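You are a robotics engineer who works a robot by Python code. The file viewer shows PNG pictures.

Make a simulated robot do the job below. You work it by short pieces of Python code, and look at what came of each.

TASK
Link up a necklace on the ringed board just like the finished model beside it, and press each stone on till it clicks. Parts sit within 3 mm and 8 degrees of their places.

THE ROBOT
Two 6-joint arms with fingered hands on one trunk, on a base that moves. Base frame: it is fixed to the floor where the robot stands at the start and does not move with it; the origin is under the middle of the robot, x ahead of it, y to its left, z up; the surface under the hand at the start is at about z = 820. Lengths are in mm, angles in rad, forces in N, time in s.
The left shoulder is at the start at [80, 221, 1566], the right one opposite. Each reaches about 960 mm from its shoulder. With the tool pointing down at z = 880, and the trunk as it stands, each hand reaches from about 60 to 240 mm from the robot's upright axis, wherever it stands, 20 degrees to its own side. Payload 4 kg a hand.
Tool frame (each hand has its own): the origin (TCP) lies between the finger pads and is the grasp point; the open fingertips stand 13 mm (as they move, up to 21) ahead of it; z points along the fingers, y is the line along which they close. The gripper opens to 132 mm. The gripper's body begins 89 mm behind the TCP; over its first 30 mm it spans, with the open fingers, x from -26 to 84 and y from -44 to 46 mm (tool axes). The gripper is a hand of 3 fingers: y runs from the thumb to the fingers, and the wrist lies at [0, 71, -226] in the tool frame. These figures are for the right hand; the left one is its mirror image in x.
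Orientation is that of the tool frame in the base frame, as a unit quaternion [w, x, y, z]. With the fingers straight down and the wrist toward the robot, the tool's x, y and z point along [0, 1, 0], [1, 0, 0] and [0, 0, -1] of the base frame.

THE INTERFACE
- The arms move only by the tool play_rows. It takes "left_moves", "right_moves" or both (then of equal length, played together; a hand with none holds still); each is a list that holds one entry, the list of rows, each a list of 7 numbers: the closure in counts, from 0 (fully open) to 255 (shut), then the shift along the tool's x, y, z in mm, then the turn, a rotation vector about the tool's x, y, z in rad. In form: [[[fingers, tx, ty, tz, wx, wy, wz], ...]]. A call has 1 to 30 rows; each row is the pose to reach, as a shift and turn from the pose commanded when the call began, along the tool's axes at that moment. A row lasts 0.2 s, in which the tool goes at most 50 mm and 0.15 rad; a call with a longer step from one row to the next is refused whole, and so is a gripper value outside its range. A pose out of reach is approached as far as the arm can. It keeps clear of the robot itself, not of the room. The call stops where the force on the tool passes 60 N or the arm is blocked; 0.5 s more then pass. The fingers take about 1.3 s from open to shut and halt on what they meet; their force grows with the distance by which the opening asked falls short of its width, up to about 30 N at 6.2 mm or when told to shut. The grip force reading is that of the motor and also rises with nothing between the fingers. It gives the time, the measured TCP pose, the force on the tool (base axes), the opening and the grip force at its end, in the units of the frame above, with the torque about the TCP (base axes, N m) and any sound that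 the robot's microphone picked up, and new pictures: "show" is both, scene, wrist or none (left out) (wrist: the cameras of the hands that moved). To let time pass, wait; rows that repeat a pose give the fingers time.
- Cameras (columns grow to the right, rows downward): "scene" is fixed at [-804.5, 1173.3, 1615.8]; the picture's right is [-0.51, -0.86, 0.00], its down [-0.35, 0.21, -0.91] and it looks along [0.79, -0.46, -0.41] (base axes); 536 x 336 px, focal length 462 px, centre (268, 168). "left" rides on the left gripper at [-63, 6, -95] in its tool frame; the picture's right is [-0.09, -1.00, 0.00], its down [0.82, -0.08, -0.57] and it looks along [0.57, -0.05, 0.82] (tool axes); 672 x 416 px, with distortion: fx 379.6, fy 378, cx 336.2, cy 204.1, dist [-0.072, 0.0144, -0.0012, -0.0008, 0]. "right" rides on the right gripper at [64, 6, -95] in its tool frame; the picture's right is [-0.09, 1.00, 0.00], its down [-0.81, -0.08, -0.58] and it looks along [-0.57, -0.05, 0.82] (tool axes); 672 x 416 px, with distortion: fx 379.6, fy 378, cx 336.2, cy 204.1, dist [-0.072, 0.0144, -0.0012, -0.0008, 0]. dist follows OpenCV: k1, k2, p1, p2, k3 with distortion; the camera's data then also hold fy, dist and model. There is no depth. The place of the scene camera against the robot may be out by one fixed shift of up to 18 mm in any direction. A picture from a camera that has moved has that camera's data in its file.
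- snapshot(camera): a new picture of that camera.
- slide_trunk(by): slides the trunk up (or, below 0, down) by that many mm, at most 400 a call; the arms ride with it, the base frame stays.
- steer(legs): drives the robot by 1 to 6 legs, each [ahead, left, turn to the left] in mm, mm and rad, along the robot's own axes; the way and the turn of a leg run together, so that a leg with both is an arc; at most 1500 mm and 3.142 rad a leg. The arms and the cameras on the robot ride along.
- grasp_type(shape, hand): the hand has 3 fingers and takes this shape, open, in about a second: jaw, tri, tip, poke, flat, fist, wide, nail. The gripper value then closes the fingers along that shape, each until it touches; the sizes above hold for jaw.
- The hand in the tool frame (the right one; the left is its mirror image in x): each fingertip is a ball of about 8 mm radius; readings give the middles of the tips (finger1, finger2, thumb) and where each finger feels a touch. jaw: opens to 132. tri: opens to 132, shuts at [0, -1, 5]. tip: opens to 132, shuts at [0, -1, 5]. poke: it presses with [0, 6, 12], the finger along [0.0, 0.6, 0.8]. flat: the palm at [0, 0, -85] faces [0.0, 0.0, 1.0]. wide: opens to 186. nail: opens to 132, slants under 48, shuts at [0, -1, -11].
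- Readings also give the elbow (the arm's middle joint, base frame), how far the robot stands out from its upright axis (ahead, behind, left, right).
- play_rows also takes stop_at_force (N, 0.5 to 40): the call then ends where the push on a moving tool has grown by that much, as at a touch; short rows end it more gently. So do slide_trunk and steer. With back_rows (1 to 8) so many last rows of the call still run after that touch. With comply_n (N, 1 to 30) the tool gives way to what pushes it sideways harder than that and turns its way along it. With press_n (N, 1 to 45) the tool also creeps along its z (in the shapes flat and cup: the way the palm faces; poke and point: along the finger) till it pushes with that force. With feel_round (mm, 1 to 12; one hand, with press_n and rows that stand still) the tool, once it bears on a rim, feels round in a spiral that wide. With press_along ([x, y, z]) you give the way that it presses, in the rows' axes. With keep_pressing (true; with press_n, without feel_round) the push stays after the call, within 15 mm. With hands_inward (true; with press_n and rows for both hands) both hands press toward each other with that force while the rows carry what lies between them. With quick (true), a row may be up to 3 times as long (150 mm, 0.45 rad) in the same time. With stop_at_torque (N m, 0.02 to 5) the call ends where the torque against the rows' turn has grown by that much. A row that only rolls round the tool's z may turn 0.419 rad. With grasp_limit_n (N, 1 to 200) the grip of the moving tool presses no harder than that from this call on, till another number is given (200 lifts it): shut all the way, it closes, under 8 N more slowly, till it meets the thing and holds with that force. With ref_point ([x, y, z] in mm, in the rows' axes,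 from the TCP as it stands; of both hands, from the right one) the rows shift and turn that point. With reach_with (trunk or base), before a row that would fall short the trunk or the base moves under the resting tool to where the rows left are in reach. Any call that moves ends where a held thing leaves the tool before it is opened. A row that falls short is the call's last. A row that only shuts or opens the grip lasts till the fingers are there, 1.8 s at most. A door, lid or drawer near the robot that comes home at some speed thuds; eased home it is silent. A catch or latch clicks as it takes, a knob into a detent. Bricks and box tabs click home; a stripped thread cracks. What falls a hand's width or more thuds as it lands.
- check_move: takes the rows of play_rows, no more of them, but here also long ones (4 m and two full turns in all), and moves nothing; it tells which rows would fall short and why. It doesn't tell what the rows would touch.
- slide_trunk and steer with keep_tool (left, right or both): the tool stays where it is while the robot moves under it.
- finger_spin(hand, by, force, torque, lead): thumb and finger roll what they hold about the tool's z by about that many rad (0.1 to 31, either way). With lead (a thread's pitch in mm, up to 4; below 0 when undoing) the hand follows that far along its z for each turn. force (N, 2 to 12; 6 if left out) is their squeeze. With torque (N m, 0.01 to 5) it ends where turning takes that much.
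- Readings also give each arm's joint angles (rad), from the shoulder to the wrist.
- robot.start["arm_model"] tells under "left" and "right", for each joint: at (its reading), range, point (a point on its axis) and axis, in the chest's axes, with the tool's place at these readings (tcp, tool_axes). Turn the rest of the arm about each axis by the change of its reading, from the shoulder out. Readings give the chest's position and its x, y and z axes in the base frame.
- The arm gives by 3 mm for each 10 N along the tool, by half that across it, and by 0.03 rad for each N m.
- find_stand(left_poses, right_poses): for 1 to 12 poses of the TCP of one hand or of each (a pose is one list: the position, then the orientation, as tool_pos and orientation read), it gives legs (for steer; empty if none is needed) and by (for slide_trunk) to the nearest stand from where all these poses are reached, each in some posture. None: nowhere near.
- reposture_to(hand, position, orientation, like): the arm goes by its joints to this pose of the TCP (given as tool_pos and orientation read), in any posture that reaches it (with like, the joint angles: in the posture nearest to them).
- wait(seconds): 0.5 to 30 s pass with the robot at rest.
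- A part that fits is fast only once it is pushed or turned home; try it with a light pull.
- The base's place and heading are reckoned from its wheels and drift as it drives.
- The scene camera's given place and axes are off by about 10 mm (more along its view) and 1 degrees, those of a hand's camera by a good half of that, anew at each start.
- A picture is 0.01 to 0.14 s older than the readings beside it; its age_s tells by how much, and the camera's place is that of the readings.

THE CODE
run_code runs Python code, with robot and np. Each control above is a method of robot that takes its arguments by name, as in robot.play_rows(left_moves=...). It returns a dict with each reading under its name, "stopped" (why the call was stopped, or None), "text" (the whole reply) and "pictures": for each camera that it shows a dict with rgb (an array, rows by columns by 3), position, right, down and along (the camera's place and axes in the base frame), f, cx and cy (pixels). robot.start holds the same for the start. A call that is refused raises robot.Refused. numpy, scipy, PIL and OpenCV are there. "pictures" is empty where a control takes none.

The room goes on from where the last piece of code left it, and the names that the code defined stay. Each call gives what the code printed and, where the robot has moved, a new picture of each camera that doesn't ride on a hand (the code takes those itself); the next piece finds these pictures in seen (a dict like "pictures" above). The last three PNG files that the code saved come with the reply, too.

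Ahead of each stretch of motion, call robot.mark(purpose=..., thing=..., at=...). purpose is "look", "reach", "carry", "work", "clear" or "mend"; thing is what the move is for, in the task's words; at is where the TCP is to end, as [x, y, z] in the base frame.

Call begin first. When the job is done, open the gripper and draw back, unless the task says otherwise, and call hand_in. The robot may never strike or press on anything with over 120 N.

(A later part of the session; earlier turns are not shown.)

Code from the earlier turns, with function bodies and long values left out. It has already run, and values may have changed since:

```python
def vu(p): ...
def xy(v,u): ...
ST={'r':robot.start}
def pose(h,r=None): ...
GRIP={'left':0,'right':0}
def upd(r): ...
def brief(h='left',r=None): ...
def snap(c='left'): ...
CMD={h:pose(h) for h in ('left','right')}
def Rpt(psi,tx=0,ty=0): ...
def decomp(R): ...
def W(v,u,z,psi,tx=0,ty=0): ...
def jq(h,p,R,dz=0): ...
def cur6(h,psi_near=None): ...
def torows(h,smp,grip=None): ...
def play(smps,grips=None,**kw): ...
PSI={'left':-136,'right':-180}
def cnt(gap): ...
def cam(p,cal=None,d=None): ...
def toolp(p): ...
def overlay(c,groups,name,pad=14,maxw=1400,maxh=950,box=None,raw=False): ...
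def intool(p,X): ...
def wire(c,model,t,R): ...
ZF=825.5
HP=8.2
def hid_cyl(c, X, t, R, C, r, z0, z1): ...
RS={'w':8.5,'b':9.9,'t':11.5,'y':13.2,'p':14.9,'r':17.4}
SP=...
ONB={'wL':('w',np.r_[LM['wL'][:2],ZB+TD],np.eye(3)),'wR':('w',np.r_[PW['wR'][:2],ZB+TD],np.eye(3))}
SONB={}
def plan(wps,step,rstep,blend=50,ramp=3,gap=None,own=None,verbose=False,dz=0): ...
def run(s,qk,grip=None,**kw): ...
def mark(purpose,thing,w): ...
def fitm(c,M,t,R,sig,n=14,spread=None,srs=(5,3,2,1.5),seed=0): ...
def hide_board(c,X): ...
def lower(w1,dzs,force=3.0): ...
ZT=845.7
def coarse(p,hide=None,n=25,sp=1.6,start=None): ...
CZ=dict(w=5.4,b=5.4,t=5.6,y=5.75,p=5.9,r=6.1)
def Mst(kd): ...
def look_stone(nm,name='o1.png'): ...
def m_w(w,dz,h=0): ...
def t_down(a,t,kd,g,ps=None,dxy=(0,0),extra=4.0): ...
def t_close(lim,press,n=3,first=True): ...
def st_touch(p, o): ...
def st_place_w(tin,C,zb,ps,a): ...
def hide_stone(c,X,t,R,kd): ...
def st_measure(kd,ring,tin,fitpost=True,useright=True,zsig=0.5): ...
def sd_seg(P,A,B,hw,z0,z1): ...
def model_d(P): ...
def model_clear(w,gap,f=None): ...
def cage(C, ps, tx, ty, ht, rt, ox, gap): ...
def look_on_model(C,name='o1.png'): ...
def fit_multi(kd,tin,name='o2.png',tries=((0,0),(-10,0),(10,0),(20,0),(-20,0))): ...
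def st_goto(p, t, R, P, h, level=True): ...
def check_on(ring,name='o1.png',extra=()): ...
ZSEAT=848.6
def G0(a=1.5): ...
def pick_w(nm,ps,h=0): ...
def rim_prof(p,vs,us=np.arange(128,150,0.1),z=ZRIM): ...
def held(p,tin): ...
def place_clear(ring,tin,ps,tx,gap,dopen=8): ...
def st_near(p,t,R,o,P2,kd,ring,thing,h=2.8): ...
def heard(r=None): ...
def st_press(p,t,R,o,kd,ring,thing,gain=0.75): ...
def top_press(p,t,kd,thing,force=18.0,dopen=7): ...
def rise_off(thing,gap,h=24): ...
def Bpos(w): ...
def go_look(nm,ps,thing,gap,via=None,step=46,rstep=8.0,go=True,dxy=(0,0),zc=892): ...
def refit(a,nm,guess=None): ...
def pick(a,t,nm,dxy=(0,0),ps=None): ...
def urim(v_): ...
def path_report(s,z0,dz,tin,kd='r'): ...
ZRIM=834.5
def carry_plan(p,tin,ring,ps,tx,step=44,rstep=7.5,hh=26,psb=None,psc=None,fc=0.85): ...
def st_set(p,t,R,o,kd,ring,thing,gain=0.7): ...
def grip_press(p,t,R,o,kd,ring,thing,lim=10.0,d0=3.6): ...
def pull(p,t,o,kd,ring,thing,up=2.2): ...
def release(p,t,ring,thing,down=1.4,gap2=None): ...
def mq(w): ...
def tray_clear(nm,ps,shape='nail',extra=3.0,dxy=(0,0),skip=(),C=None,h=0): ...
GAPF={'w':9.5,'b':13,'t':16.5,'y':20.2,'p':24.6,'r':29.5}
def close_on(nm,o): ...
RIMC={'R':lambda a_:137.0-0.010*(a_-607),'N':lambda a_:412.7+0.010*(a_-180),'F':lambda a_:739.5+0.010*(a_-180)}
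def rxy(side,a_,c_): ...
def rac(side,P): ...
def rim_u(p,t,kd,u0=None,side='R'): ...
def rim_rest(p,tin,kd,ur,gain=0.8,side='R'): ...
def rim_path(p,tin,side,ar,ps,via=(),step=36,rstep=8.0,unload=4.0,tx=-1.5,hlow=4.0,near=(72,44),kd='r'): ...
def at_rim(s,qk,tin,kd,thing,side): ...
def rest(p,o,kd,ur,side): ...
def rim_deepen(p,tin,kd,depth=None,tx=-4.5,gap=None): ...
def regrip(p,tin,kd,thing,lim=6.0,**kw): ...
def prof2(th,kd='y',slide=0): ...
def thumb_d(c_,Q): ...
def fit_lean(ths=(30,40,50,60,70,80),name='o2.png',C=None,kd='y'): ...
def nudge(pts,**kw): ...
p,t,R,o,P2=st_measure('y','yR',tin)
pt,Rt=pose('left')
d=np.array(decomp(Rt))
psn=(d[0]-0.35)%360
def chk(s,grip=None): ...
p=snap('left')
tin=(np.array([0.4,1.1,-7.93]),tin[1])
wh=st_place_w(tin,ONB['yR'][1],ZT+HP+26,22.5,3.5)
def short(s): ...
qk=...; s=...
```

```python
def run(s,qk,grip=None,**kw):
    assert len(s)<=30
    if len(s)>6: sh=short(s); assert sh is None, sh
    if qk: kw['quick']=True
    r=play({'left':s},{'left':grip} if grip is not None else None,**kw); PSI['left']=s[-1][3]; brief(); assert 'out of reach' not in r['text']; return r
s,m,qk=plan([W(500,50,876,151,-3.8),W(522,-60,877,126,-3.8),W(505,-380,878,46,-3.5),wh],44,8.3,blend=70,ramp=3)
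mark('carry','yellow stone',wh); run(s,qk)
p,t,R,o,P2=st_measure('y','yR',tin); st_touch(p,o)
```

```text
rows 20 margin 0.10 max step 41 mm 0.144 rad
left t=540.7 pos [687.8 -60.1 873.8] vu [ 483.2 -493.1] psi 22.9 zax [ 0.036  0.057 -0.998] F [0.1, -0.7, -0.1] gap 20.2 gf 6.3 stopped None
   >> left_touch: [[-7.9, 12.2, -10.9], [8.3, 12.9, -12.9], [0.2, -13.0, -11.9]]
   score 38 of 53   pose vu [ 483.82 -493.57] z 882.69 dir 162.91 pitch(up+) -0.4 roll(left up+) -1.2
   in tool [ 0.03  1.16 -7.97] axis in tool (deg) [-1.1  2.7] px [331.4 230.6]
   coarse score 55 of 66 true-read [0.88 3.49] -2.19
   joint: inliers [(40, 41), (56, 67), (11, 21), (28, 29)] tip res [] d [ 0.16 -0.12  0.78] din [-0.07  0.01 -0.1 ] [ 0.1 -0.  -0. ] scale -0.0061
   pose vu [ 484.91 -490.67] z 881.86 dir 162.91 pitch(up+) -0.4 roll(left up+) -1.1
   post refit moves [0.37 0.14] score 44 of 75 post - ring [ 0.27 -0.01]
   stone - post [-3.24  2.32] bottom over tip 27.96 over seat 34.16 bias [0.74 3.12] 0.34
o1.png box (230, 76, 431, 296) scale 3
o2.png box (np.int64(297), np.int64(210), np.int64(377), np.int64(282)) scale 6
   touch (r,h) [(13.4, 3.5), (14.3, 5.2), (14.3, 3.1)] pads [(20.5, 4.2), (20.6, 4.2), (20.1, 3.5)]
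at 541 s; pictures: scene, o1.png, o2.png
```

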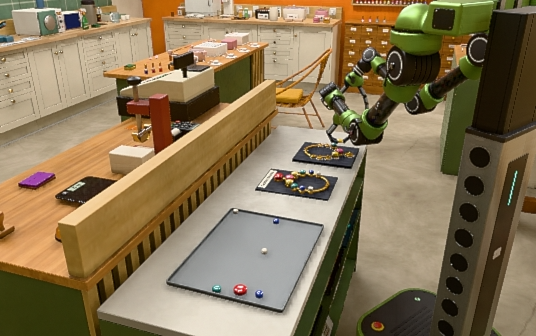

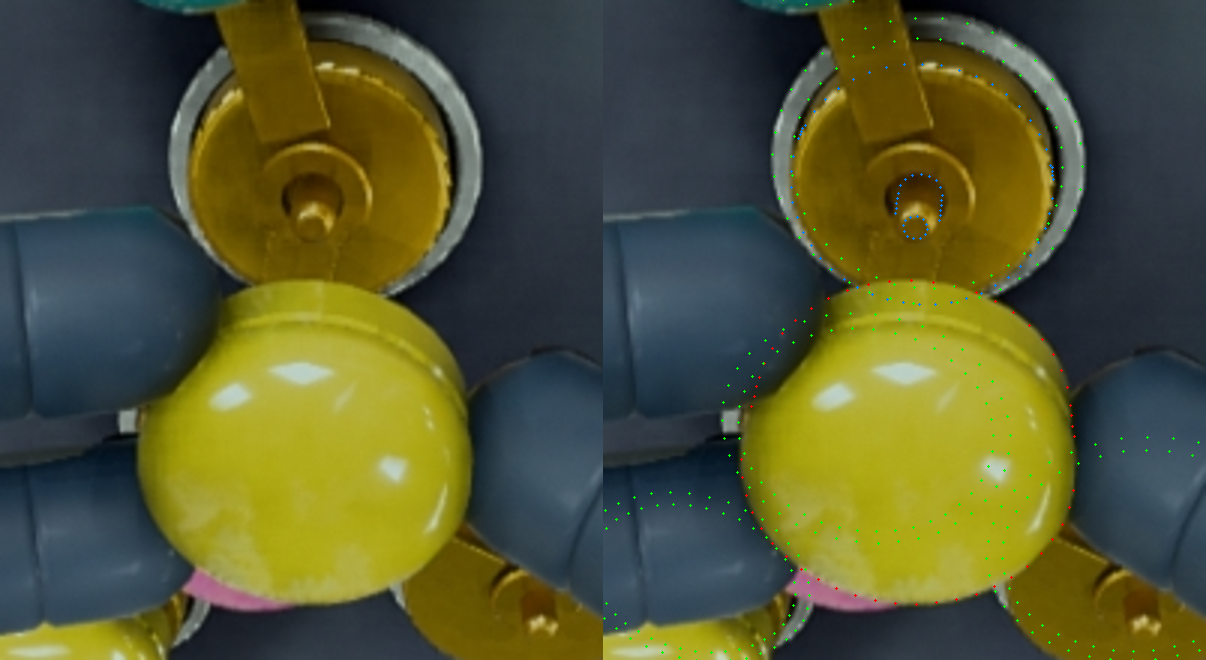

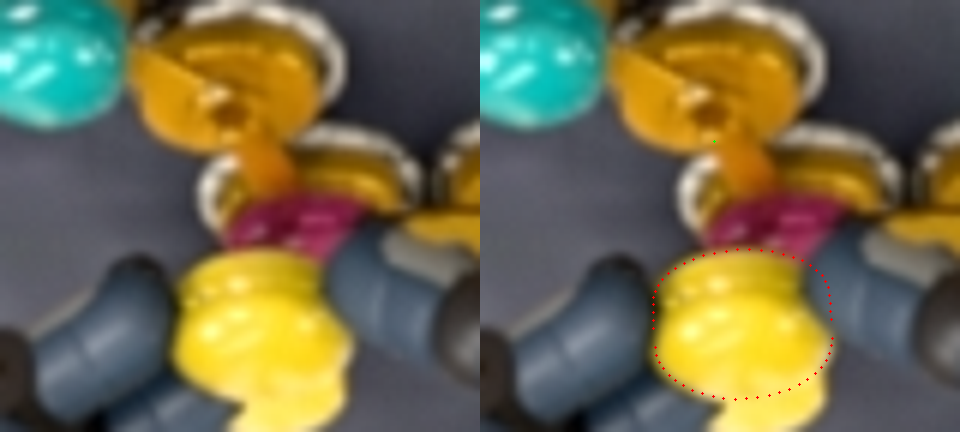

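```python
_hb0=globals().get('_hb0') or hide_board
def hide_board(c,X):
    m_=_hb0(c,X)
    for kd_,C_ in SONB.values(): m_=m_|hid_cyl(c,X,np.r_[C_[:2],ZSEAT],np.eye(3),[0,0],RS[kd_]+0.5,0,11.5)
    return m_
p,t,R,o,P2=st_near(p,t,R,o,P2,'y','yR','yellow stone',h=3.3)
```

```text
left t=542.0 pos [691.9 -58.8 849.4] vu [ 487.2 -494.8] psi 22.9 zax [ 0.033  0.054 -0.998] F [0.0, 0.1, 0.0] gap 20.2 gf 5.6 stopped None
   >> left_touch: [[-7.6, 12.7, -10.8], [8.0, 13.3, -13.3], [-0.4, -11.7, -11.9]]
   score 38 of 53   pose vu [ 487.87 -494.47] z 857.66 dir 162.97 pitch(up+) 0.1 roll(left up+) -1.1
   in tool [ 0.    1.12 -8.06] axis in tool (deg) [-1.2  3.1] px [331.4 230.6]
   coarse score 61 of 73 true-read [1.07 2.42] 0.08
   joint: inliers [(39, 40), (69, 74), (6, 20), (36, 36)] tip res [] d [ 0.04 -0.01  0.12] din [ 0.04 -0.02  0.04] [0.1 0.1 0. ] scale 0.0031
   pose vu [ 488.86 -491.9 ] z 857.57 dir 163.02 pitch(up+) 0.3 roll(left up+) -1.3
   stone - post [0.82 1.13] bottom over tip 3.67 over seat 9.87 bias [1.83 3.73] 1.49
o1.png box (230, 120, 436, 296) scale 3
o2.png box (np.int64(295), np.int64(200), np.int64(375), np.int64(272)) scale 6
at 542 s; pictures: scene, o1.png, o2.png
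```

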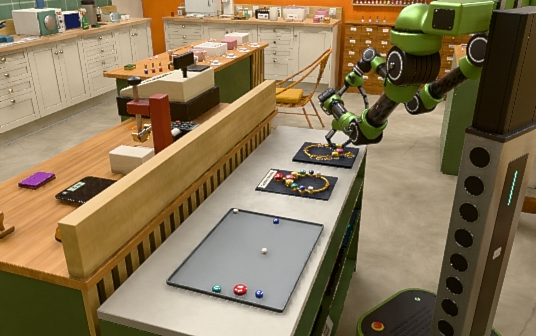

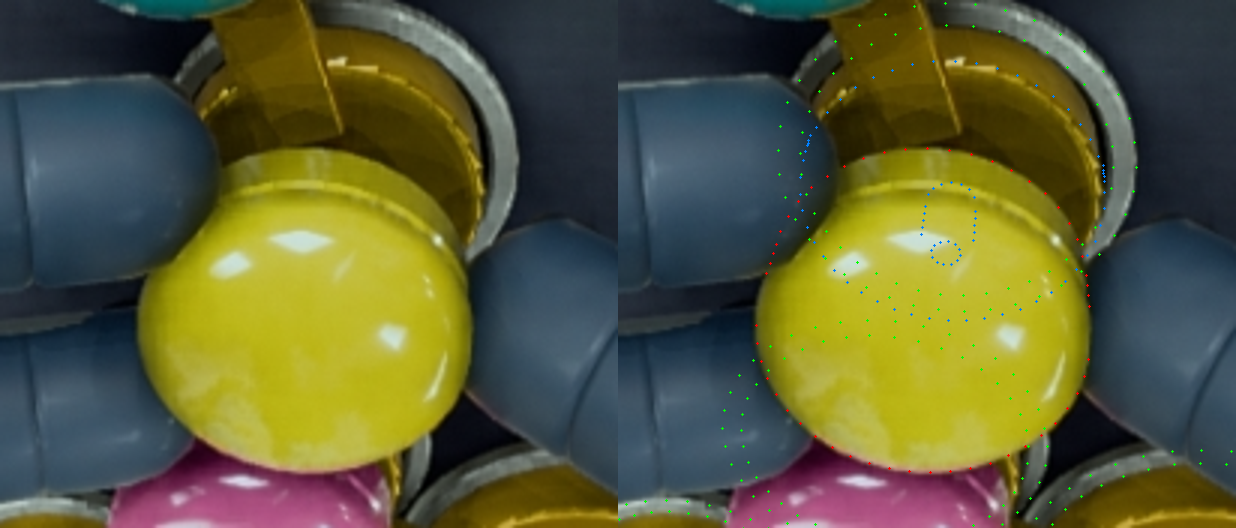

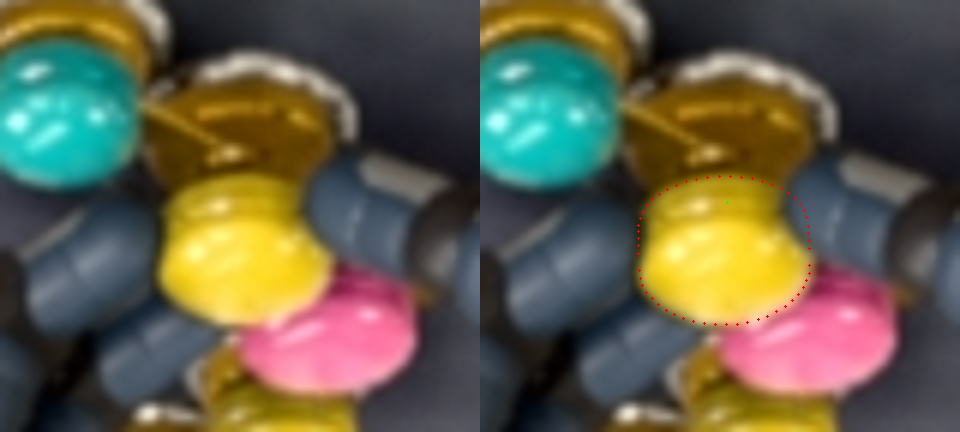

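```python
p,t,R,o=st_set(p,t,R,o,'y','yR','yellow stone',gain=0.8); sn=bool(heard())
if t[2]-ZT-HP<-2.5 and not sn: p,t,R,o,sn=grip_press(p,t,R,o,'y','yR','yellow stone')
print('snap',sn)
```

```text
left t=544.5 pos [691.7 -59.9 842.5] vu [ 486.3 -495.5] psi 22.9 zax [ 0.036  0.055 -0.998] F [0.8, -0.4, 1.5] gap 20.3 gf 6.5 stopped stopped in row 9 (left hand): the force on the tool changed by as much as was asked; the commanded pose now lies on the row's line, as far along as the tool got
   >> left_touch: [[-10.4, 12.4, -10.1], [9.1, 11.9, -13.0], [-0.7, -12.4, -12.2]]
   score 37 of 53   pose vu [ 485.95 -495.64] z 850.24 dir 162.96 pitch(up+) -0.2 roll(left up+) -0.9
   in tool [ 0.14  1.04 -8.1 ] axis in tool (deg) [-0.9  3. ] px [331.7 231.3]
   coarse score 82 of 112 true-read [2.36 1.96] 0.7
   joint: inliers [(39, 40), (83, 106), (4, 16), (0, 0)] tip res [] d [0.01 0.02 0.04] din [-0.02  0.   -0.02] [-0.  -0.1 -0. ] scale -0.0000
   pose vu [ 488.34 -493.68] z 850.99 dir 162.98 pitch(up+) -0.3 roll(left up+) -0.8
   stone - post [ 0.29 -0.64] bottom over tip -2.91 over seat 3.29 bias [1.99 2.96] 1.46
o1.png box (230, 136, 433, 297) scale 3
   touch (r,h) [(15.4, 2.7), (13.9, 5.3), (13.7, 3.4)] pads [(19.4, 4.6), (20.6, 4.3), (20.0, 3.4)]
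IN snap False
left t=545.9 pos [693.5 -59.1 840.6] vu [ 488.2 -496.1] psi 22.9 zax [ 0.04   0.056 -0.998] F [0.0, 0.4, 9.5] gap 20.5 gf 10.5 stopped None
   >> left_touch: [[-11.8, 11.0, -8.7], [8.8, 11.7, -13.0], [0.0, -11.9, -11.4]]
   score 34 of 53   pose vu [ 486.5  -495.75] z 849.73 dir 162.95 pitch(up+) -1.1 roll(left up+) -1.5
   in tool [ 0.44  0.64 -8.85] axis in tool (deg) [-1.  2.] px [333.7 234.4]
   coarse score 96 of 127 true-read [1.58 2.79] 0.04
   joint: inliers [(37, 39), (104, 116), (4, 14), (0, 0)] tip res [] d [-0.15  0.07 -0.13] din [-0.07  0.02 -0.1 ] [-0.2 -0.   0. ] scale -0.0000
   pose vu [ 488.05 -492.86] z 849.73 dir 163.07 pitch(up+) -1.3 roll(left up+) -1.6
   stone - post [0.01 0.17] bottom over tip -4.17 over seat 2.03 bias [2.36 3.42] 4.94
o1.png box (232, 138, 435, 300) scale 3
   touch (r,h) [(16.0, 0.3), (13.8, 4.3), (12.6, 2.0)] pads [(19.6, 4.7), (20.4, 3.0), (19.5, 3.0)]
snap False
at 546 s; pictures: scene, o3.png, o1.png
```

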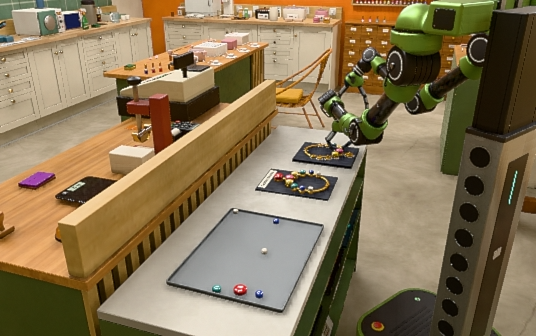

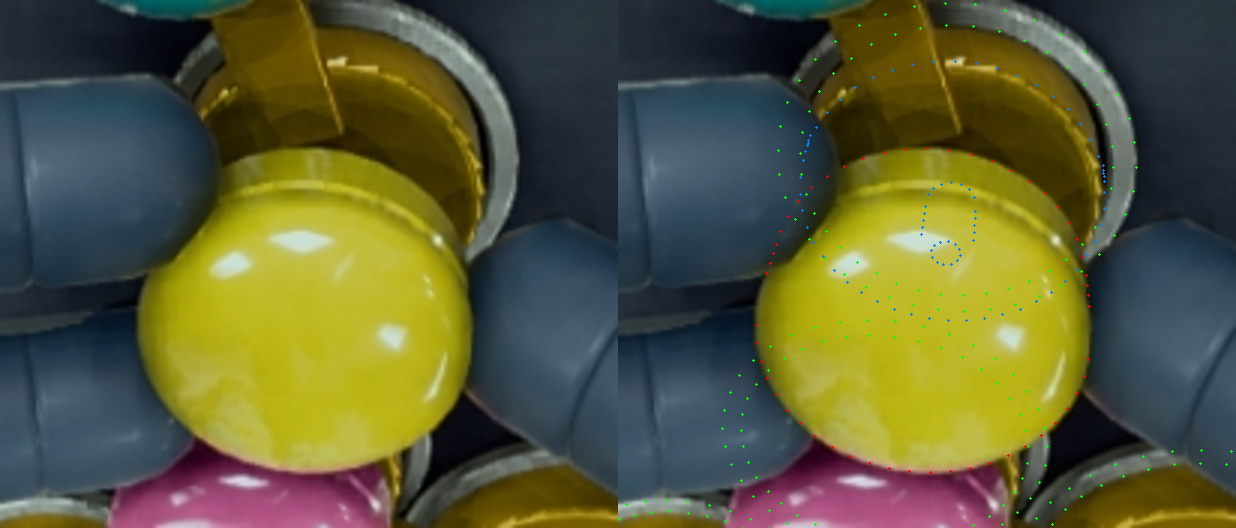

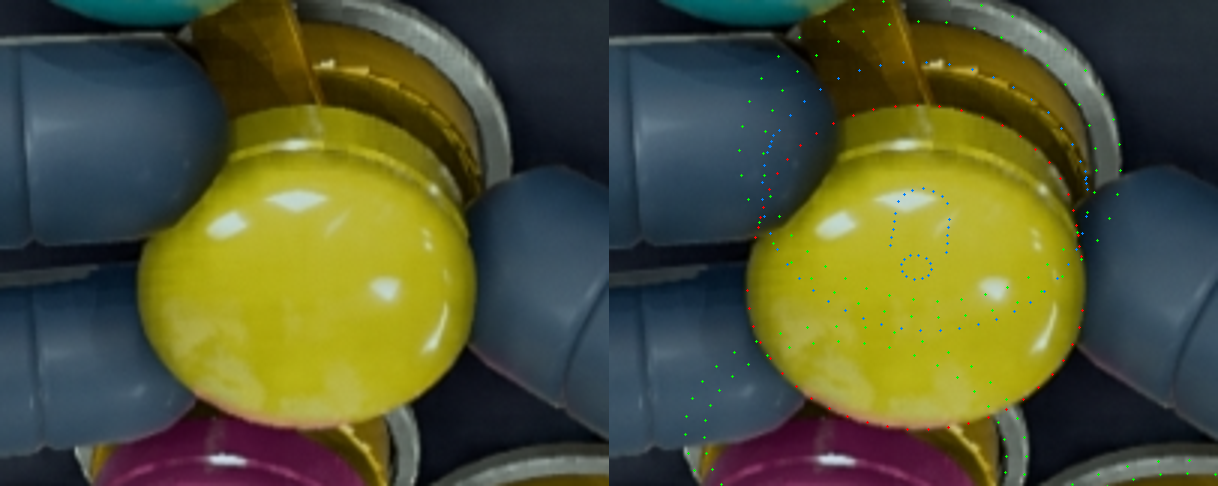

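```python
def top_press2(p,t,kd,ring,thing,dopen=6,depth=10.3):
    top_press(p,t,kd,thing,dopen=dopen)
    pp=snap('left'); t0=np.r_[t[:2],849.3]; ks=coarse(pp,lambda c,X,p_:hide_stone(c,X,t0,np.eye(3),kd),n=12); c=cam(pp); t2,R2=fitm(c,Mst(kd),t0,np.eye(3),sig=(.6,.6,.6,.03,.03,.001),n=10)
    D=intool(pp,t2+[0,0,8.25+CZ[kd]]); print('   top in tool',D.round(1)); overlay(c,[wire(c,Mst(kd),t2,R2)],'o1.png',box=(200,60,470,330),raw=True)
    if np.abs(D[:2]).max()>3 or abs(t2[2]-849.3)>2: print('CHECK'); return False
    w1=cur6('left',PSI['left']); w1[:3]+=Rpt(*w1[3:])@[0.7*D[0],0.7*(D[1]-0.3),0]; d=depth+(D[2]+2.0); mark('work',thing,w1-[0,0,d-3,0,0,0])
    r=lower(w1,np.array([0.17,0.35,0.5,0.65,0.8,0.92,1,1])*d,force=14.0); return bool(heard())
sn=top_press2(p,t,'y','yR','yellow stone'); print('snap',sn)
```

```text
left t=549.7 pos [691.3 -60.1 862.3] vu [ 485.9 -495.4] psi 22.8 zax [ 0.013  0.028 -1.   ] F [0.0, 0.2, 0.5] gap 0.2 gf 9.7 stopped None
   coarse score 46 of 59 true-read [1.12 3.22] -1.31
   score 21 of 53   pose vu [ 487.35 -492.87] z 849.50 dir -40.59 pitch(up+) 0.4 roll(left up+) -0.0
   top in tool [-0.8 -0.1 -1.4]
o1.png box (200, 60, 470, 330) scale 2
left t=551.4 pos [691.2 -59.8 856.6] vu [ 486.  -495.1] psi 22.8 zax [ 0.015  0.027 -1.   ] F [-2.0, -0.7, 8.7] gap 0.2 gf 9.7 stopped None
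   >> left_touch: [-, -, [1.7, 1.1, -8.3]]
   >> heard: snap
snap True
at 551 s; pictures: scene, o1.png
```

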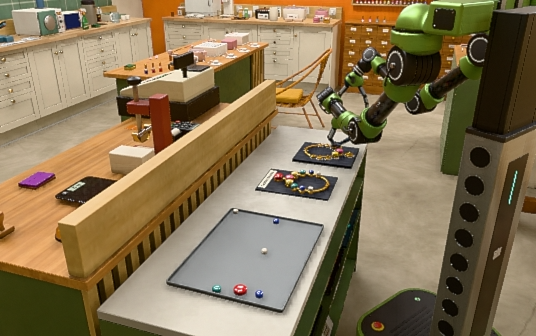

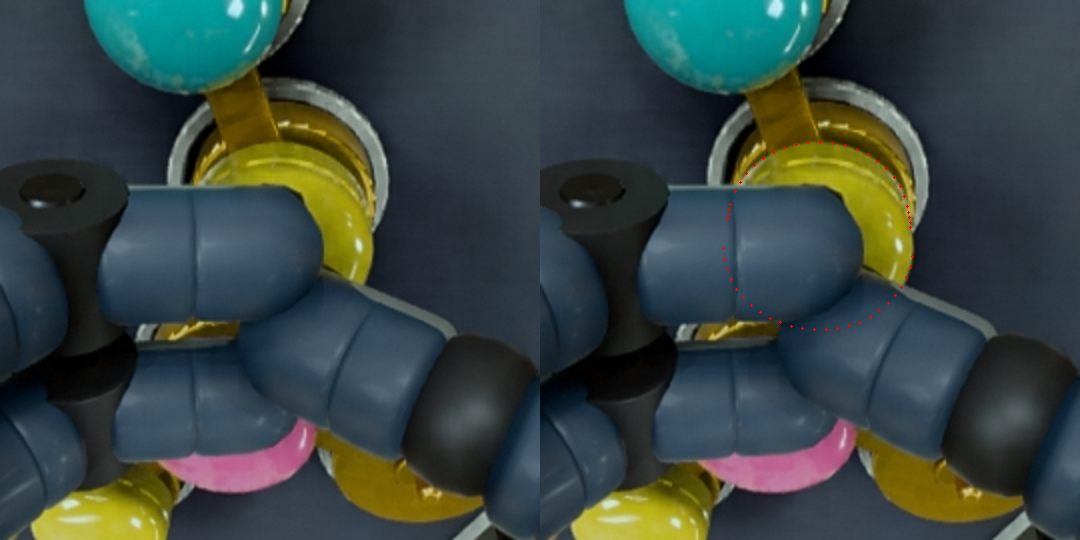

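```python
rise_off('yellow stone',22,h=28)
p=check_on('yR',extra=('tR','cen'))
print([(ps,tray_clear('b2',ps)[1:],round(float(m_w(pick_w('b2',ps),0)),2),round(float(m_w(pick_w('b2',ps,32),0)),2)) for ps in (140,150,160,170,180,190,200,210)])
print([(ps,tray_clear('t2',ps)[1:],round(float(m_w(pick_w('t2',ps),0)),2),round(float(m_w(pick_w('t2',ps,32),0)),2)) for ps in (170,180,190,195,200,210)])
for u_ in (250,300,350,400,450):
    w0=cur6('left',PSI['left']); print(u_,round(float(m_w(W(413,u_,826,180,-4.5),0)),2),jq('left',W(413,u_,826,180,-4.5)[:3],Rpt(180,-4.5)).round(2))
```

```text
left t=552.8 pos [691.6 -59.9 880.7] vu [ 486.2 -495.5] psi 22.8 zax [ 0.013  0.028 -1.   ] F [0.0, 0.3, 0.6] gap 21.4 gf 0.0 stopped None
   coarse score 72 of 93 true-read [2.31 2.85] -1.58
   score 42 of 53   pose vu [ 487.21 -493.03] z 848.23 dir -40.59 pitch(up+) 0.3 roll(left up+) -0.1
   yR stone - ring [-0.7 -0.1] z 848.2 if seated [-0.7 -0.1]
   score 37 of 50   pose vu [ 513.72 -518.61] z 848.52 dir -40.59 pitch(up+) 0.2 roll(left up+) -0.1
   tR stone - ring [-0.4  0.1] z 848.5 if seated [-0.4  0.1]
   score 37 of 54   pose vu [ 477.1 -455.4] z 848.12 dir -40.59 pitch(up+) 0.9 roll(left up+) -0.3
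   cen stone - ring [ 0.1 -0.7] z 848.1 if seated [ 0.1 -0.9]
o1.png box (136, 0, 536, 330) scale 2
[(140, (2.9, 'rim'), 0.14, 0.14), (150, (5.3, 'rim'), 0.13, 0.13), (160, (3.9, 'r'), 0.13, 0.13), (170, (2.0, 'r'), 0.14, 0.14), (180, (1.5, 'r'), 0.14, 0.14), (190, (2.2, 'r'), 0.15, 0.15), (200, (4.3, 'r'), 0.17, 0.17), (210, (7.5, 'r'), 0.18, 0.18)]
[(170, (-2.0, 'rim'), 0.16, 0.23), (180, (1.1, 'rim'), 0.21, 0.27), (190, (2.5, 'r'), 0.25, 0.3), (195, (3.8, 'r'), 0.27, 0.31), (200, (3.6, 'r'), 0.28, 0.32), (210, (1.1, 'rim'), 0.3, 0.33)]
250 0.33 [ 1.54 -0.22  0.    2.17  0.51 -1.57  2.27]
300 0.24 [ 1.62 -0.1   0.    2.07  0.54 -1.62  2.21]
350 0.18 [ 1.69  0.01  0.    1.94  0.56 -1.64  2.15]
400 0.13 [ 1.74  0.13  0.    1.8   0.57 -1.65  2.1 ]
450 0.08 [ 1.78  0.25  0.    1.64  0.58 -1.64  2.04]
at 553 s; pictures: scene, o1.png
```

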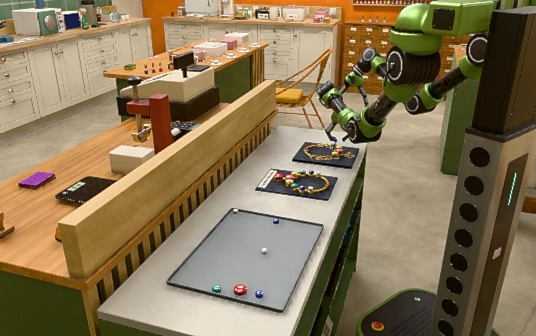

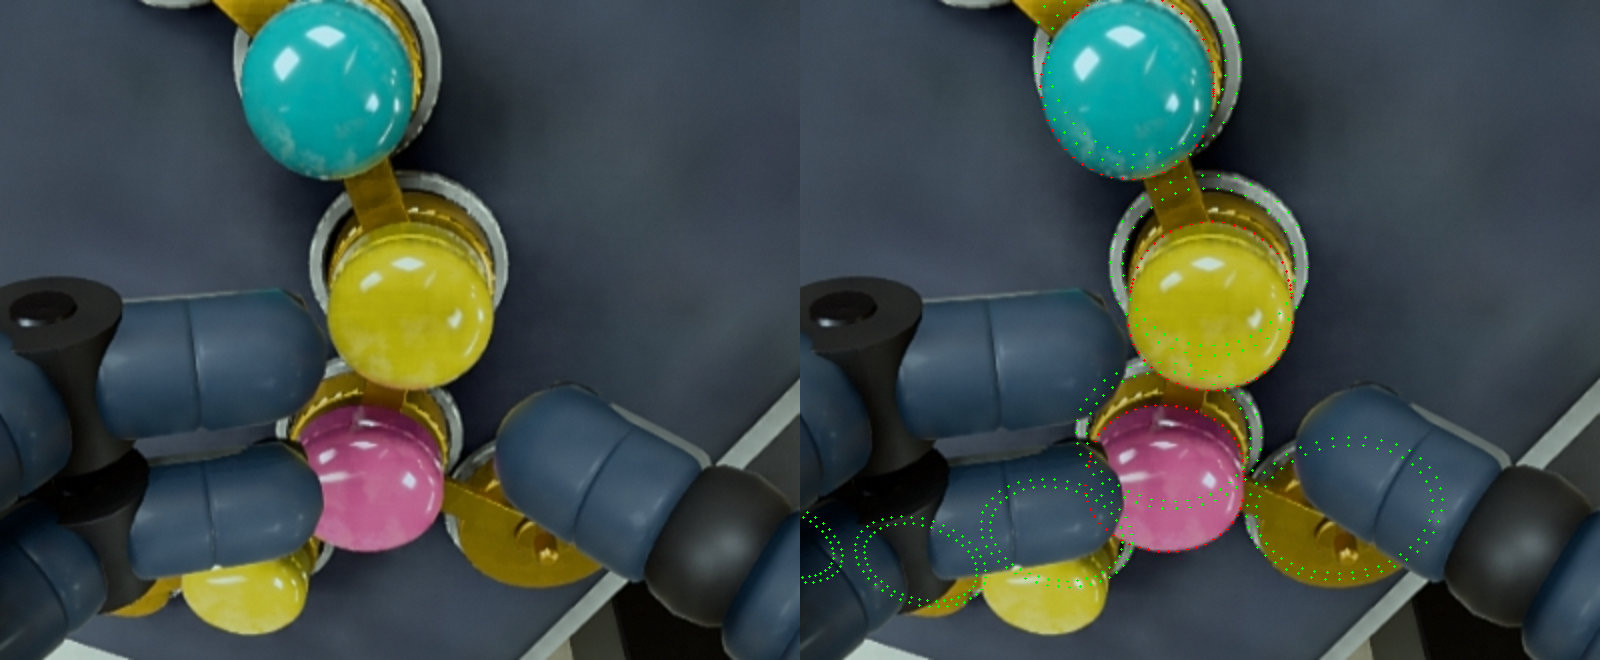

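```python
def go_look(nm,ps,thing,gap,step=46,rstep=8.2,dxy=(0,0),zc=890,vmin=520,psm=None,h=32):
    w0=cur6('left',PSI['left']); zb=pose('left')[0][2]-w0[2]; wl=pick_w(nm,ps,h); wl[:2]+=xy(*dxy)-Bpos(wl); wl[2]-=zb*0.6-0.5
    wa=w0+(wl-w0)*0.13; wa[2]=max(zc-zb,w0[2]); wb=w0+(wl-w0)*0.86; wb[2]=zc-6-zb; wb[3]=w0[3]+(wl[3]-w0[3])*0.95
    (v0,u0),(v1,u1)=vu(w0),vu(wl); f_=(0-u0)/(u1-u0); wm=w0+(wl-w0)*f_; wm[:2]=xy(max(vu(wm)[0],vmin),0); wm[2]=zc-zb; wm[3]=psm or min(135,ps)
    wps=[wa,wm]+([wb] if vu(wb)[1]>90 else [])+[wl]
    s,m,qk=plan(wps,step,rstep,blend=90,ramp=3); print('   ',qk,[(round(vu(w)[0]),round(vu(w)[1]),round(w[2]),round(w[3]),round(w[4])) for w in s[::2]])
    assert m>0.04; mark('reach',thing,pick_w(nm,ps)); run(s,qk,grip=cnt(gap)); return look_stone(nm)
a,t,Dt=go_look('b2',160,'blue stone',21)
```

```text
tilt up to 3 deg
   rows 29 margin 0.05 max step 45 mm 0.140 rad
    False [(486, -493, 879, 23, -2), (486, -430, 884, 32, -2), (489, -344, 888, 46, -1), (494, -279, 888, 62, -1), (500, -218, 888, 78, 0), (506, -156, 888, 94, 0), (511, -95, 888, 110, 0), (516, -29, 888, 126, 0), (515, 60, 887, 137, -1), (508, 150, 886, 142, -1), (502, 239, 884, 146, -1), (495, 328, 883, 150, -1), (491, 418, 875, 155, -1), (491, 502, 860, 159, -1), (491, 528, 855, 160, -1)]
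left t=559.7 pos [ 25.2 719.1 855. ] vu [487.  529.7] psi -200.0 zax [-0.02  -0.008 -1.   ] F [0.4, 0.5, -0.7] gap 21.7 gf 0.1 stopped None
   score 44 of 54   pose vu [490.54 526.31] z 825.62 dir -40.59 pitch(up+) -0.0 roll(left up+) -0.0
   stone vu [490.5 526.3] in tool [ 1.27 -4.54 29.49] bias [-3.8  1.1] 0.6 [ 0.09  0.36 -0.04]
o1.png box (0, 0, 672, 416) scale 2
at 560 s; pictures: scene, o1.png
```

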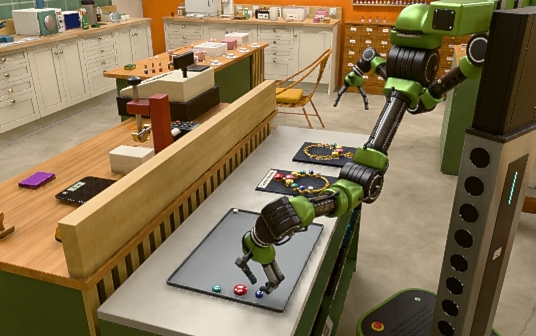

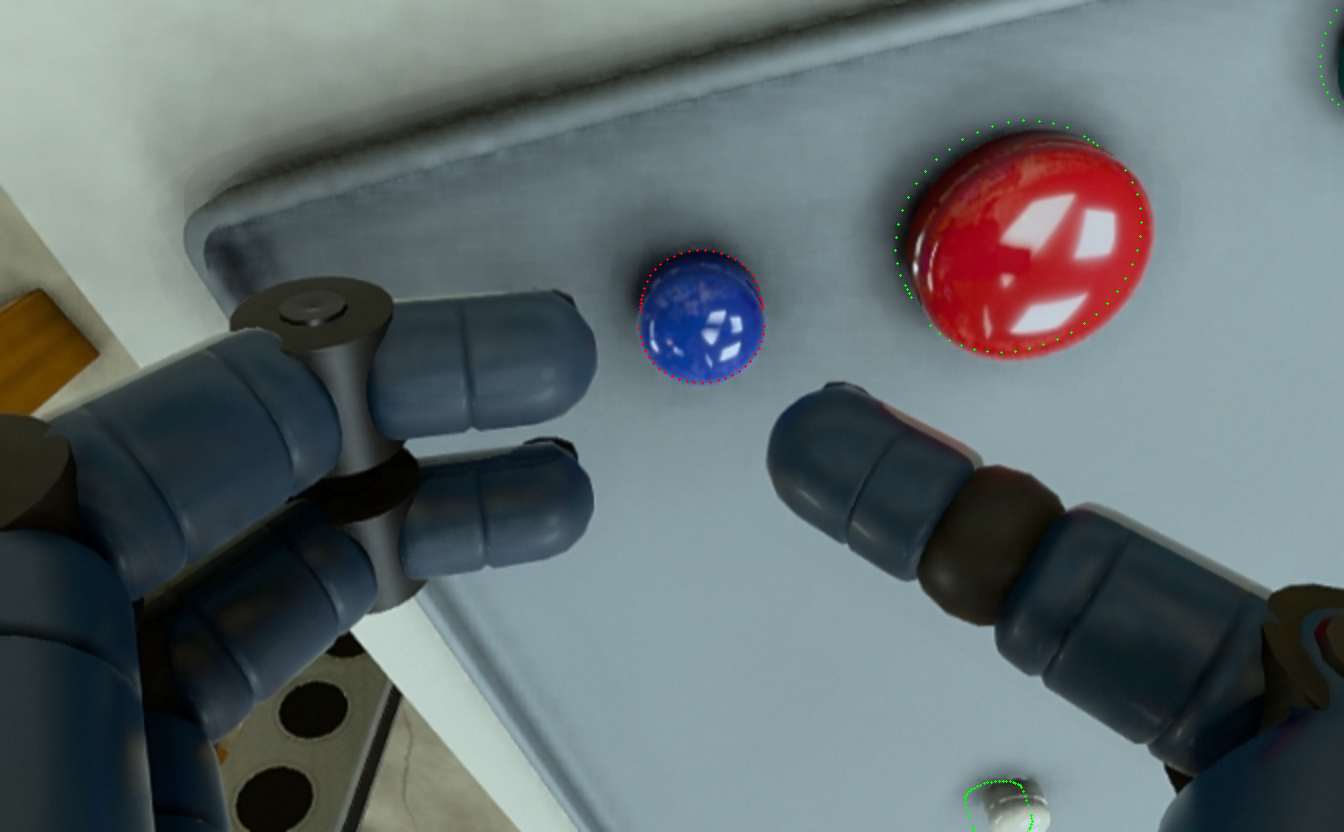

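```python
refit(a,'r',(516,122)); refit(a,'w2',(508,403)); print(tray_clear('b2',160,extra=4)[1:])
def pick(a,t,nm,dxy=(0,0),ps=None):
    kd=nm[0]; t_down(a,t,kd,G0(),dxy=dxy,ps=ps)
    p=snap('left'); tp,tR=toolp(p); p,o=fit_multi(kd,(intool(p,np.r_[SP[nm],ZF]),tR.T),tries=((0,0),),name='o1.png')
    if o[0][2]>-1.2 or np.abs(o[0][:2]).max()>3.5: print('CHECK'); return p,o
    sh=np.array([o[0][0],o[0][1]-0.3,0]); sh*=np.abs(sh)>0.6; sh*=0.85; keep=CMD['left']; al=[float(x) for x in keep[1].T@[0,0,-1.]]; g=GRIP['left']
    r=upd(robot.play_rows(left_moves=[[[float(x),float(sh[0]),float(sh[1]),0,0,0,0] for x in [g,255,255,255]]],grasp_limit_n=3,press_n=3,press_along=al)); GRIP['left']=255.; brief()
    CMD['left']=(np.r_[(keep[0]+keep[1]@sh)[:2],pose('left')[0][2]-0.4],keep[1])
    t_close(4.5,10,n=4,first=False); return fit_multi(kd,(o[0]-sh,o[1]),tries=((0,0),))
p,o=pick(a,t,'b2')
```

```text
score 40 of 52   pose vu [543.18 525.46] z 825.50 dir -40.59 pitch(up+) 0.0 roll(left up+) -0.0
    r [543.2 525.5]
   score 28 of 55   pose vu [542.64 340.57] z 825.50 dir -40.59 pitch(up+) -0.0 roll(left up+) 0.0
    w2 [542.6 340.6]
(3.3, 'r')
left t=562.4 pos [ 29.7 717.6 823.3] vu [489.4 525.6] psi -200.0 zax [-0.02  -0.008 -1.   ] F [0.1, -0.3, 1.1] gap 21.9 gf 0.0 stopped stopped in row 11 (left hand): the force on the tool changed by as much as was asked; the commanded pose now lies on the row's line, as far along as the tool got
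   >> left_touch: [-, -, [0.1, -18.0, -1.8]]
   scores [31] in tool [-1.69  0.04 -1.66] axis in tool [5.6 1.6] world vu [489.9 527.4] z 825.2 tilt 5.6
o1.png box (261, 129, 411, 281) scale 3
   touch (r,h) [None, None, (18.1, -0.2)] pads [(21.0, 8.8), (22.4, 11.6), (19.6, 9.9)]
left t=563.6 pos [ 29.4 718.1 824.2] vu [489.5 526.2] psi -200.0 zax [-0.02  -0.008 -1.   ] F [-1.1, -0.9, 2.5] gap 13.3 gf 3.1 stopped None
   >> left_touch: [[-7.1, 9.0, -9.1], [6.6, 9.2, -9.8], [0.3, -9.1, -8.0]]
left t=564.6 pos [ 30.7 719.5 823.4] vu [491.4 526.4] psi -200.0 zax [-0.019 -0.004 -1.   ] F [0.1, -0.5, 8.5] gap 14.4 gf 4.3 stopped None
   >> left_touch: [[-7.0, 10.3, -8.3], [7.1, 9.3, -8.3], [0.9, -9.4, -7.3]]
[[-12.6, 15.0, -11.6], [11.7, 15.3, -10.8], [0.4, -13.9, -13.3]] [0.61, -0.6, 5.98]
   scores [15] in tool [-0.66  1.56 -3.42] axis in tool [-1.5  2.7] world vu [489.  528.1] z 826.1 tilt 2.0
o2.png box (254, 133, 405, 288) scale 3
   touch (r,h) [(10.5, 5.5), (10.9, 5.0), (11.3, 3.3)] pads [(17.5, 9.1), (18.4, 7.7), (16.0, 9.1)]
at 565 s; pictures: scene, o1.png, o2.png
```

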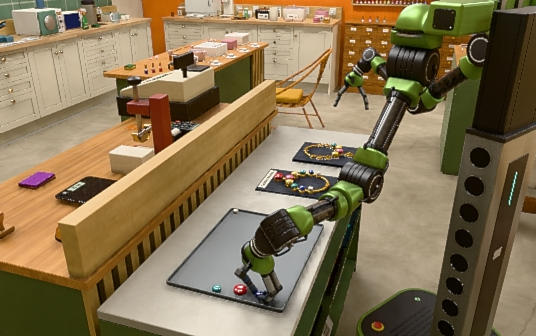

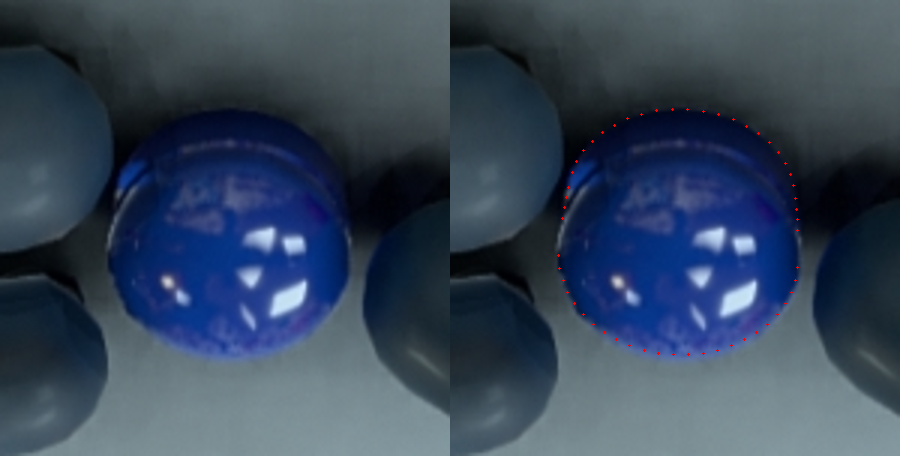

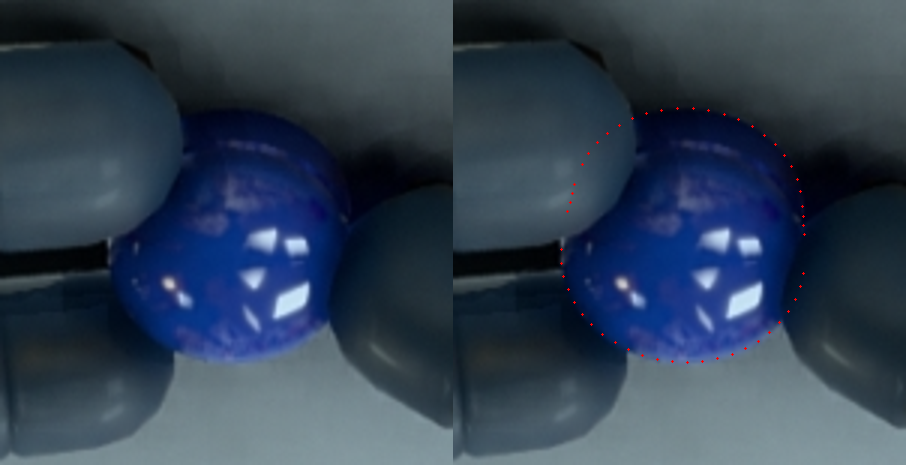

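```python
tin=o; RIMC['N']=lambda a_:410.9+0.010*(a_-180); SP.pop('b2')
s,qk=rim_path(p,tin,'N',440,180,step=30,kd='b',near=(62,38))
p,o,ur=at_rim(s,qk,tin,'b','blue stone','N')
```

```text
rows 7 margin 0.08 max step 25 mm 0.087 rad
    [(495, 526, 2.8, 160), (495, 526, 4.0, 160), (482, 513, 4.1, 164), (466, 495, 9.2, 169), (450, 477, 13.0, 173), (434, 458, 12.9, 177), (420, 443, 12.8, 179), (418, 440, 12.8, 180)] least clearance (4.6, 'r') rim 5.4
left t=566.6 pos [ 27.6 602.4 834.8] vu [412.9 439.5] psi -179.9 zax [-0.016 -0.017 -1.   ] F [0.4, -0.6, -1.0] gap 14.1 gf 4.7 stopped None
   >> left_touch: [[-7.5, 10.0, -8.4], [6.5, 8.5, -7.7], [0.1, -7.0, -10.4]]
   scores [26, 25, 24] in tool [-0.79  1.4  -2.55] axis in tool [-2.  -0.1] world vu [411.4 440.2] z 836.9 tilt 2.6
o1.png box (256, 131, 407, 285) scale 3
   touch (r,h) [(10.8, 6.1), (10.3, 4.9), (8.5, 7.8)] pads [(17.8, 9.4), (18.3, 7.9), (16.4, 10.7)]
   rim middle 414.10 n 16 of 16 res 0.07; stone - rim -2.70; base over rim 2.4
o3.png box (236, 20, 436, 396) scale 2
at 567 s; pictures: scene, o1.png, o3.png
```

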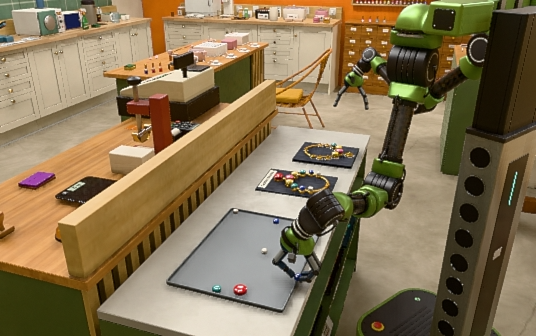

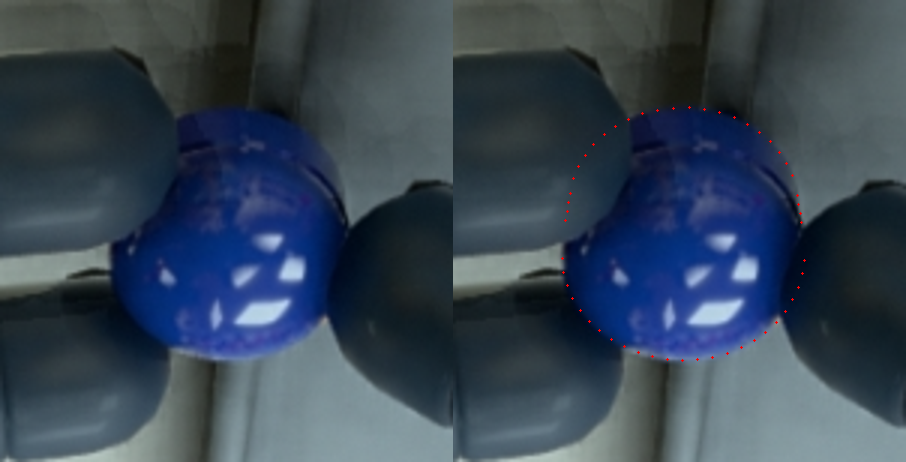

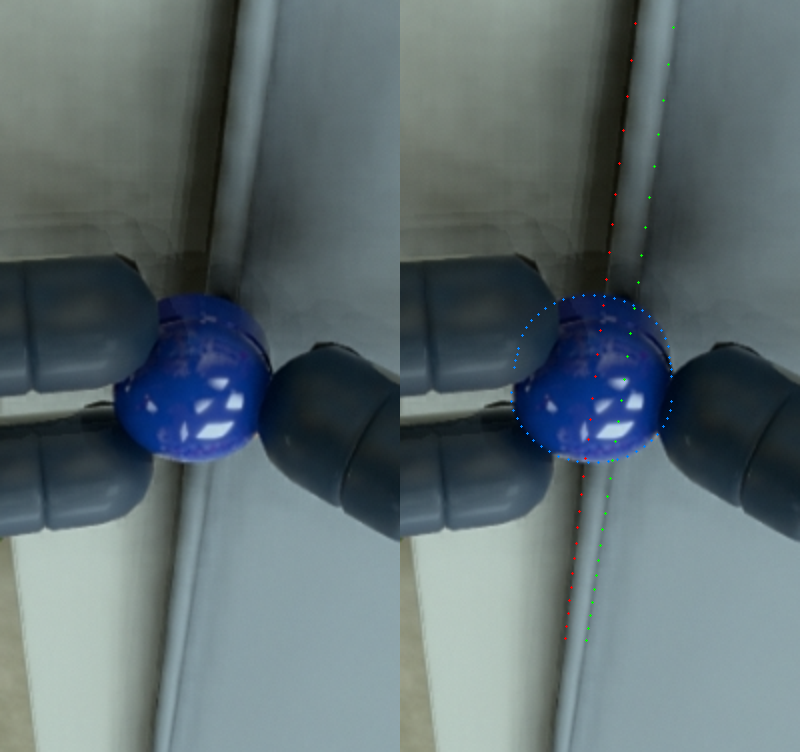

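```python
def rim_rest(p,tin,kd,ur,gain=0.88,side='R'):
    t,R=held(p,tin); w1=cur6('left',PSI['left']); w1[:2]+=rxy(side,0,gain*(ur-rac(side,t)[1])); h=max(t[2]-ZRIM,0.5)
    return lower(w1,np.r_[0.4,np.arange(max(h-0.6,1.4),h+4.6,1.2)],force=2.5)
p,o,ur=rest(p,o,'b',ur,'N'); t,R=held(p,o); print('mass centre - rim',vu(t+R@[0,0,7])[0]-ur)
```

```text
left t=568.2 pos [ 28.9 604.4 832.5] vu [415.2 440.2] psi -180.0 zax [-0.018 -0.02  -1.   ] F [-0.1, -0.1, 0.2] gap 14.1 gf 4.8 stopped stopped in row 6 (left hand): the force on the tool changed by as much as was asked; the commanded pose now lies on the row's line, as far along as the tool got
   >> left_touch: [[-7.4, 10.2, -7.3], [7.2, 9.6, -8.1], [-0.2, -8.1, -10.6]]
   scores [24, 21, 22] in tool [-0.79  1.47 -2.73] axis in tool [-1.6 -0.1] world vu [413.4 440.5] z 835.3 tilt 2.3
o2.png box (256, 131, 407, 286) scale 3
   touch (r,h) [(10.9, 4.7), (11.5, 5.1), (9.6, 7.9)] pads [(17.8, 9.2), (18.2, 7.8), (16.5, 10.6)]
   rim middle 413.74 n 16 of 16 res 0.09; stone - rim -0.37; base over rim 0.8
o3.png box (236, 20, 436, 396) scale 2
mass centre - rim -0.16912860119066409
at 568 s; pictures: scene, o2.png, o3.png
```

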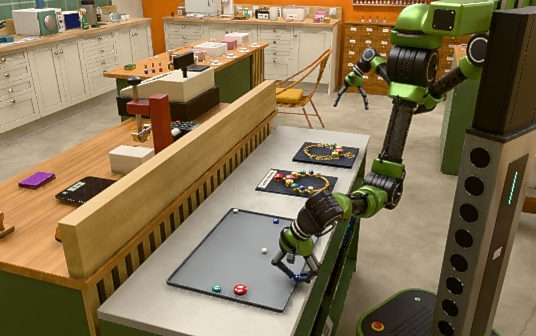

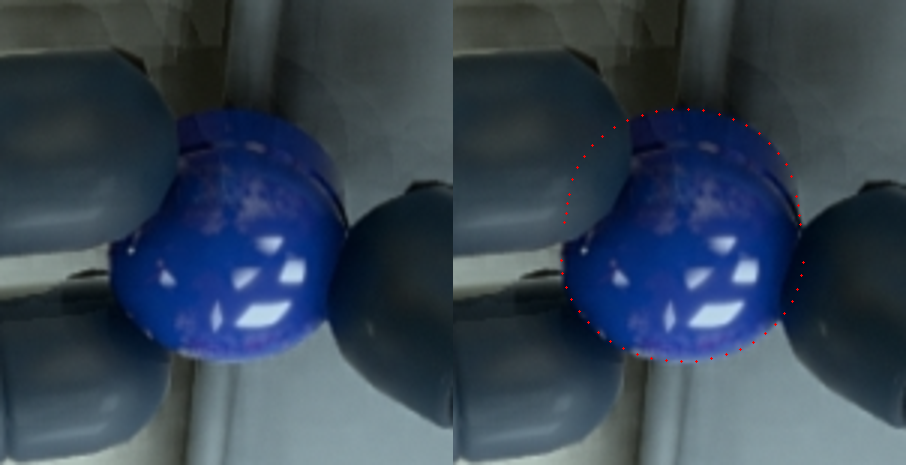

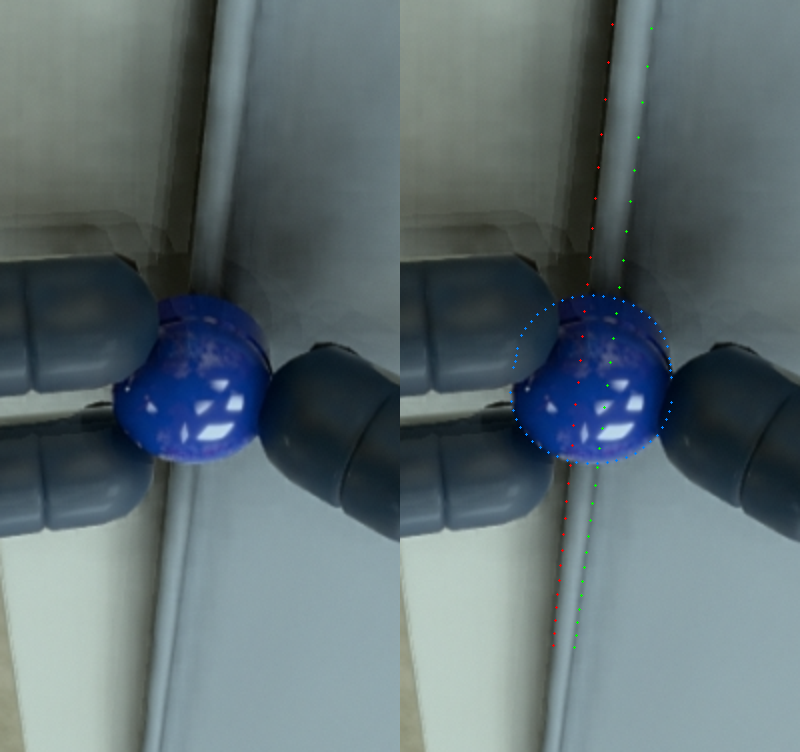

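```python
GAPF.update(b=14.0,w=11.0); YC=dict(w=1.8,b=1.4,t=1.1,y=0.9,r=0.8)
def rim_deepen(p,tin,kd,depth=None,tx=-4.5,gap=None):
    w0=cur6('left',PSI['left']); R0=Rpt(*w0[3:]); piv=np.array([0,0,-11.5]); w1=w0.copy(); w1[4]=tx; R1=Rpt(*w1[3:]); t,R=held(p,tin); tilt=np.arccos(R[2,2])
    if depth is None: depth=7.9+tin[0][2]+2.4*np.sin(tilt)*(tilt>0.1)+0.3*max(ST['r']['left_force'][2],0)
    w1[:3]+=R0@piv-R1@piv+R0@[np.clip(tin[0][0],-2.5,2.5)*0.7,(tin[0][1]-YC[kd])*0.7,0]; w1[2]-=depth; g=gap or GAPF[kd]+4.8; print('   depth %.1f'%depth)
    s=np.array([w0+(w1-w0)*f_ for f_ in (0,0.03,0.35,0.7,0.93,1)]); play({'left':s},{'left':cnt(g)}); brief()
    p=snap('left'); tp,tR=toolp(p); return fit_multi(kd,(intool(p,t),tR.T),tries=((0,0),(-10,0),(10,0)))
p,o,ok=regrip(p,o,'b','blue stone'); tin=o
if ok:
    for ring in ('bR','bL'): print(ring,[(ps,place_clear(ring,tin,ps,-5,12.5,dopen=6)) for ps in (60,70,75,80,90)])
```

```text
depth 5.2
left t=570.1 pos [ 28.5 604.2 827.5] vu [414.7 440.3] psi -179.9 zax [-0.052 -0.046 -0.998] F [-0.2, 1.2, 0.5] gap 19.6 gf 0.0 stopped None
   scores [32, 33, 32] in tool [ 0.45  1.59 -7.8 ] axis in tool [-1.  -3.5] world vu [413.6 440.4] z 834.7 tilt 7.5
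o2.png box (256, 147, 409, 303) scale 3
   touch (r,h) [None, None, None] pads [(18.9, 2.3), (19.5, 1.7), (20.1, 4.9)]
CHECK
at 570 s; pictures: scene, o2.png
```

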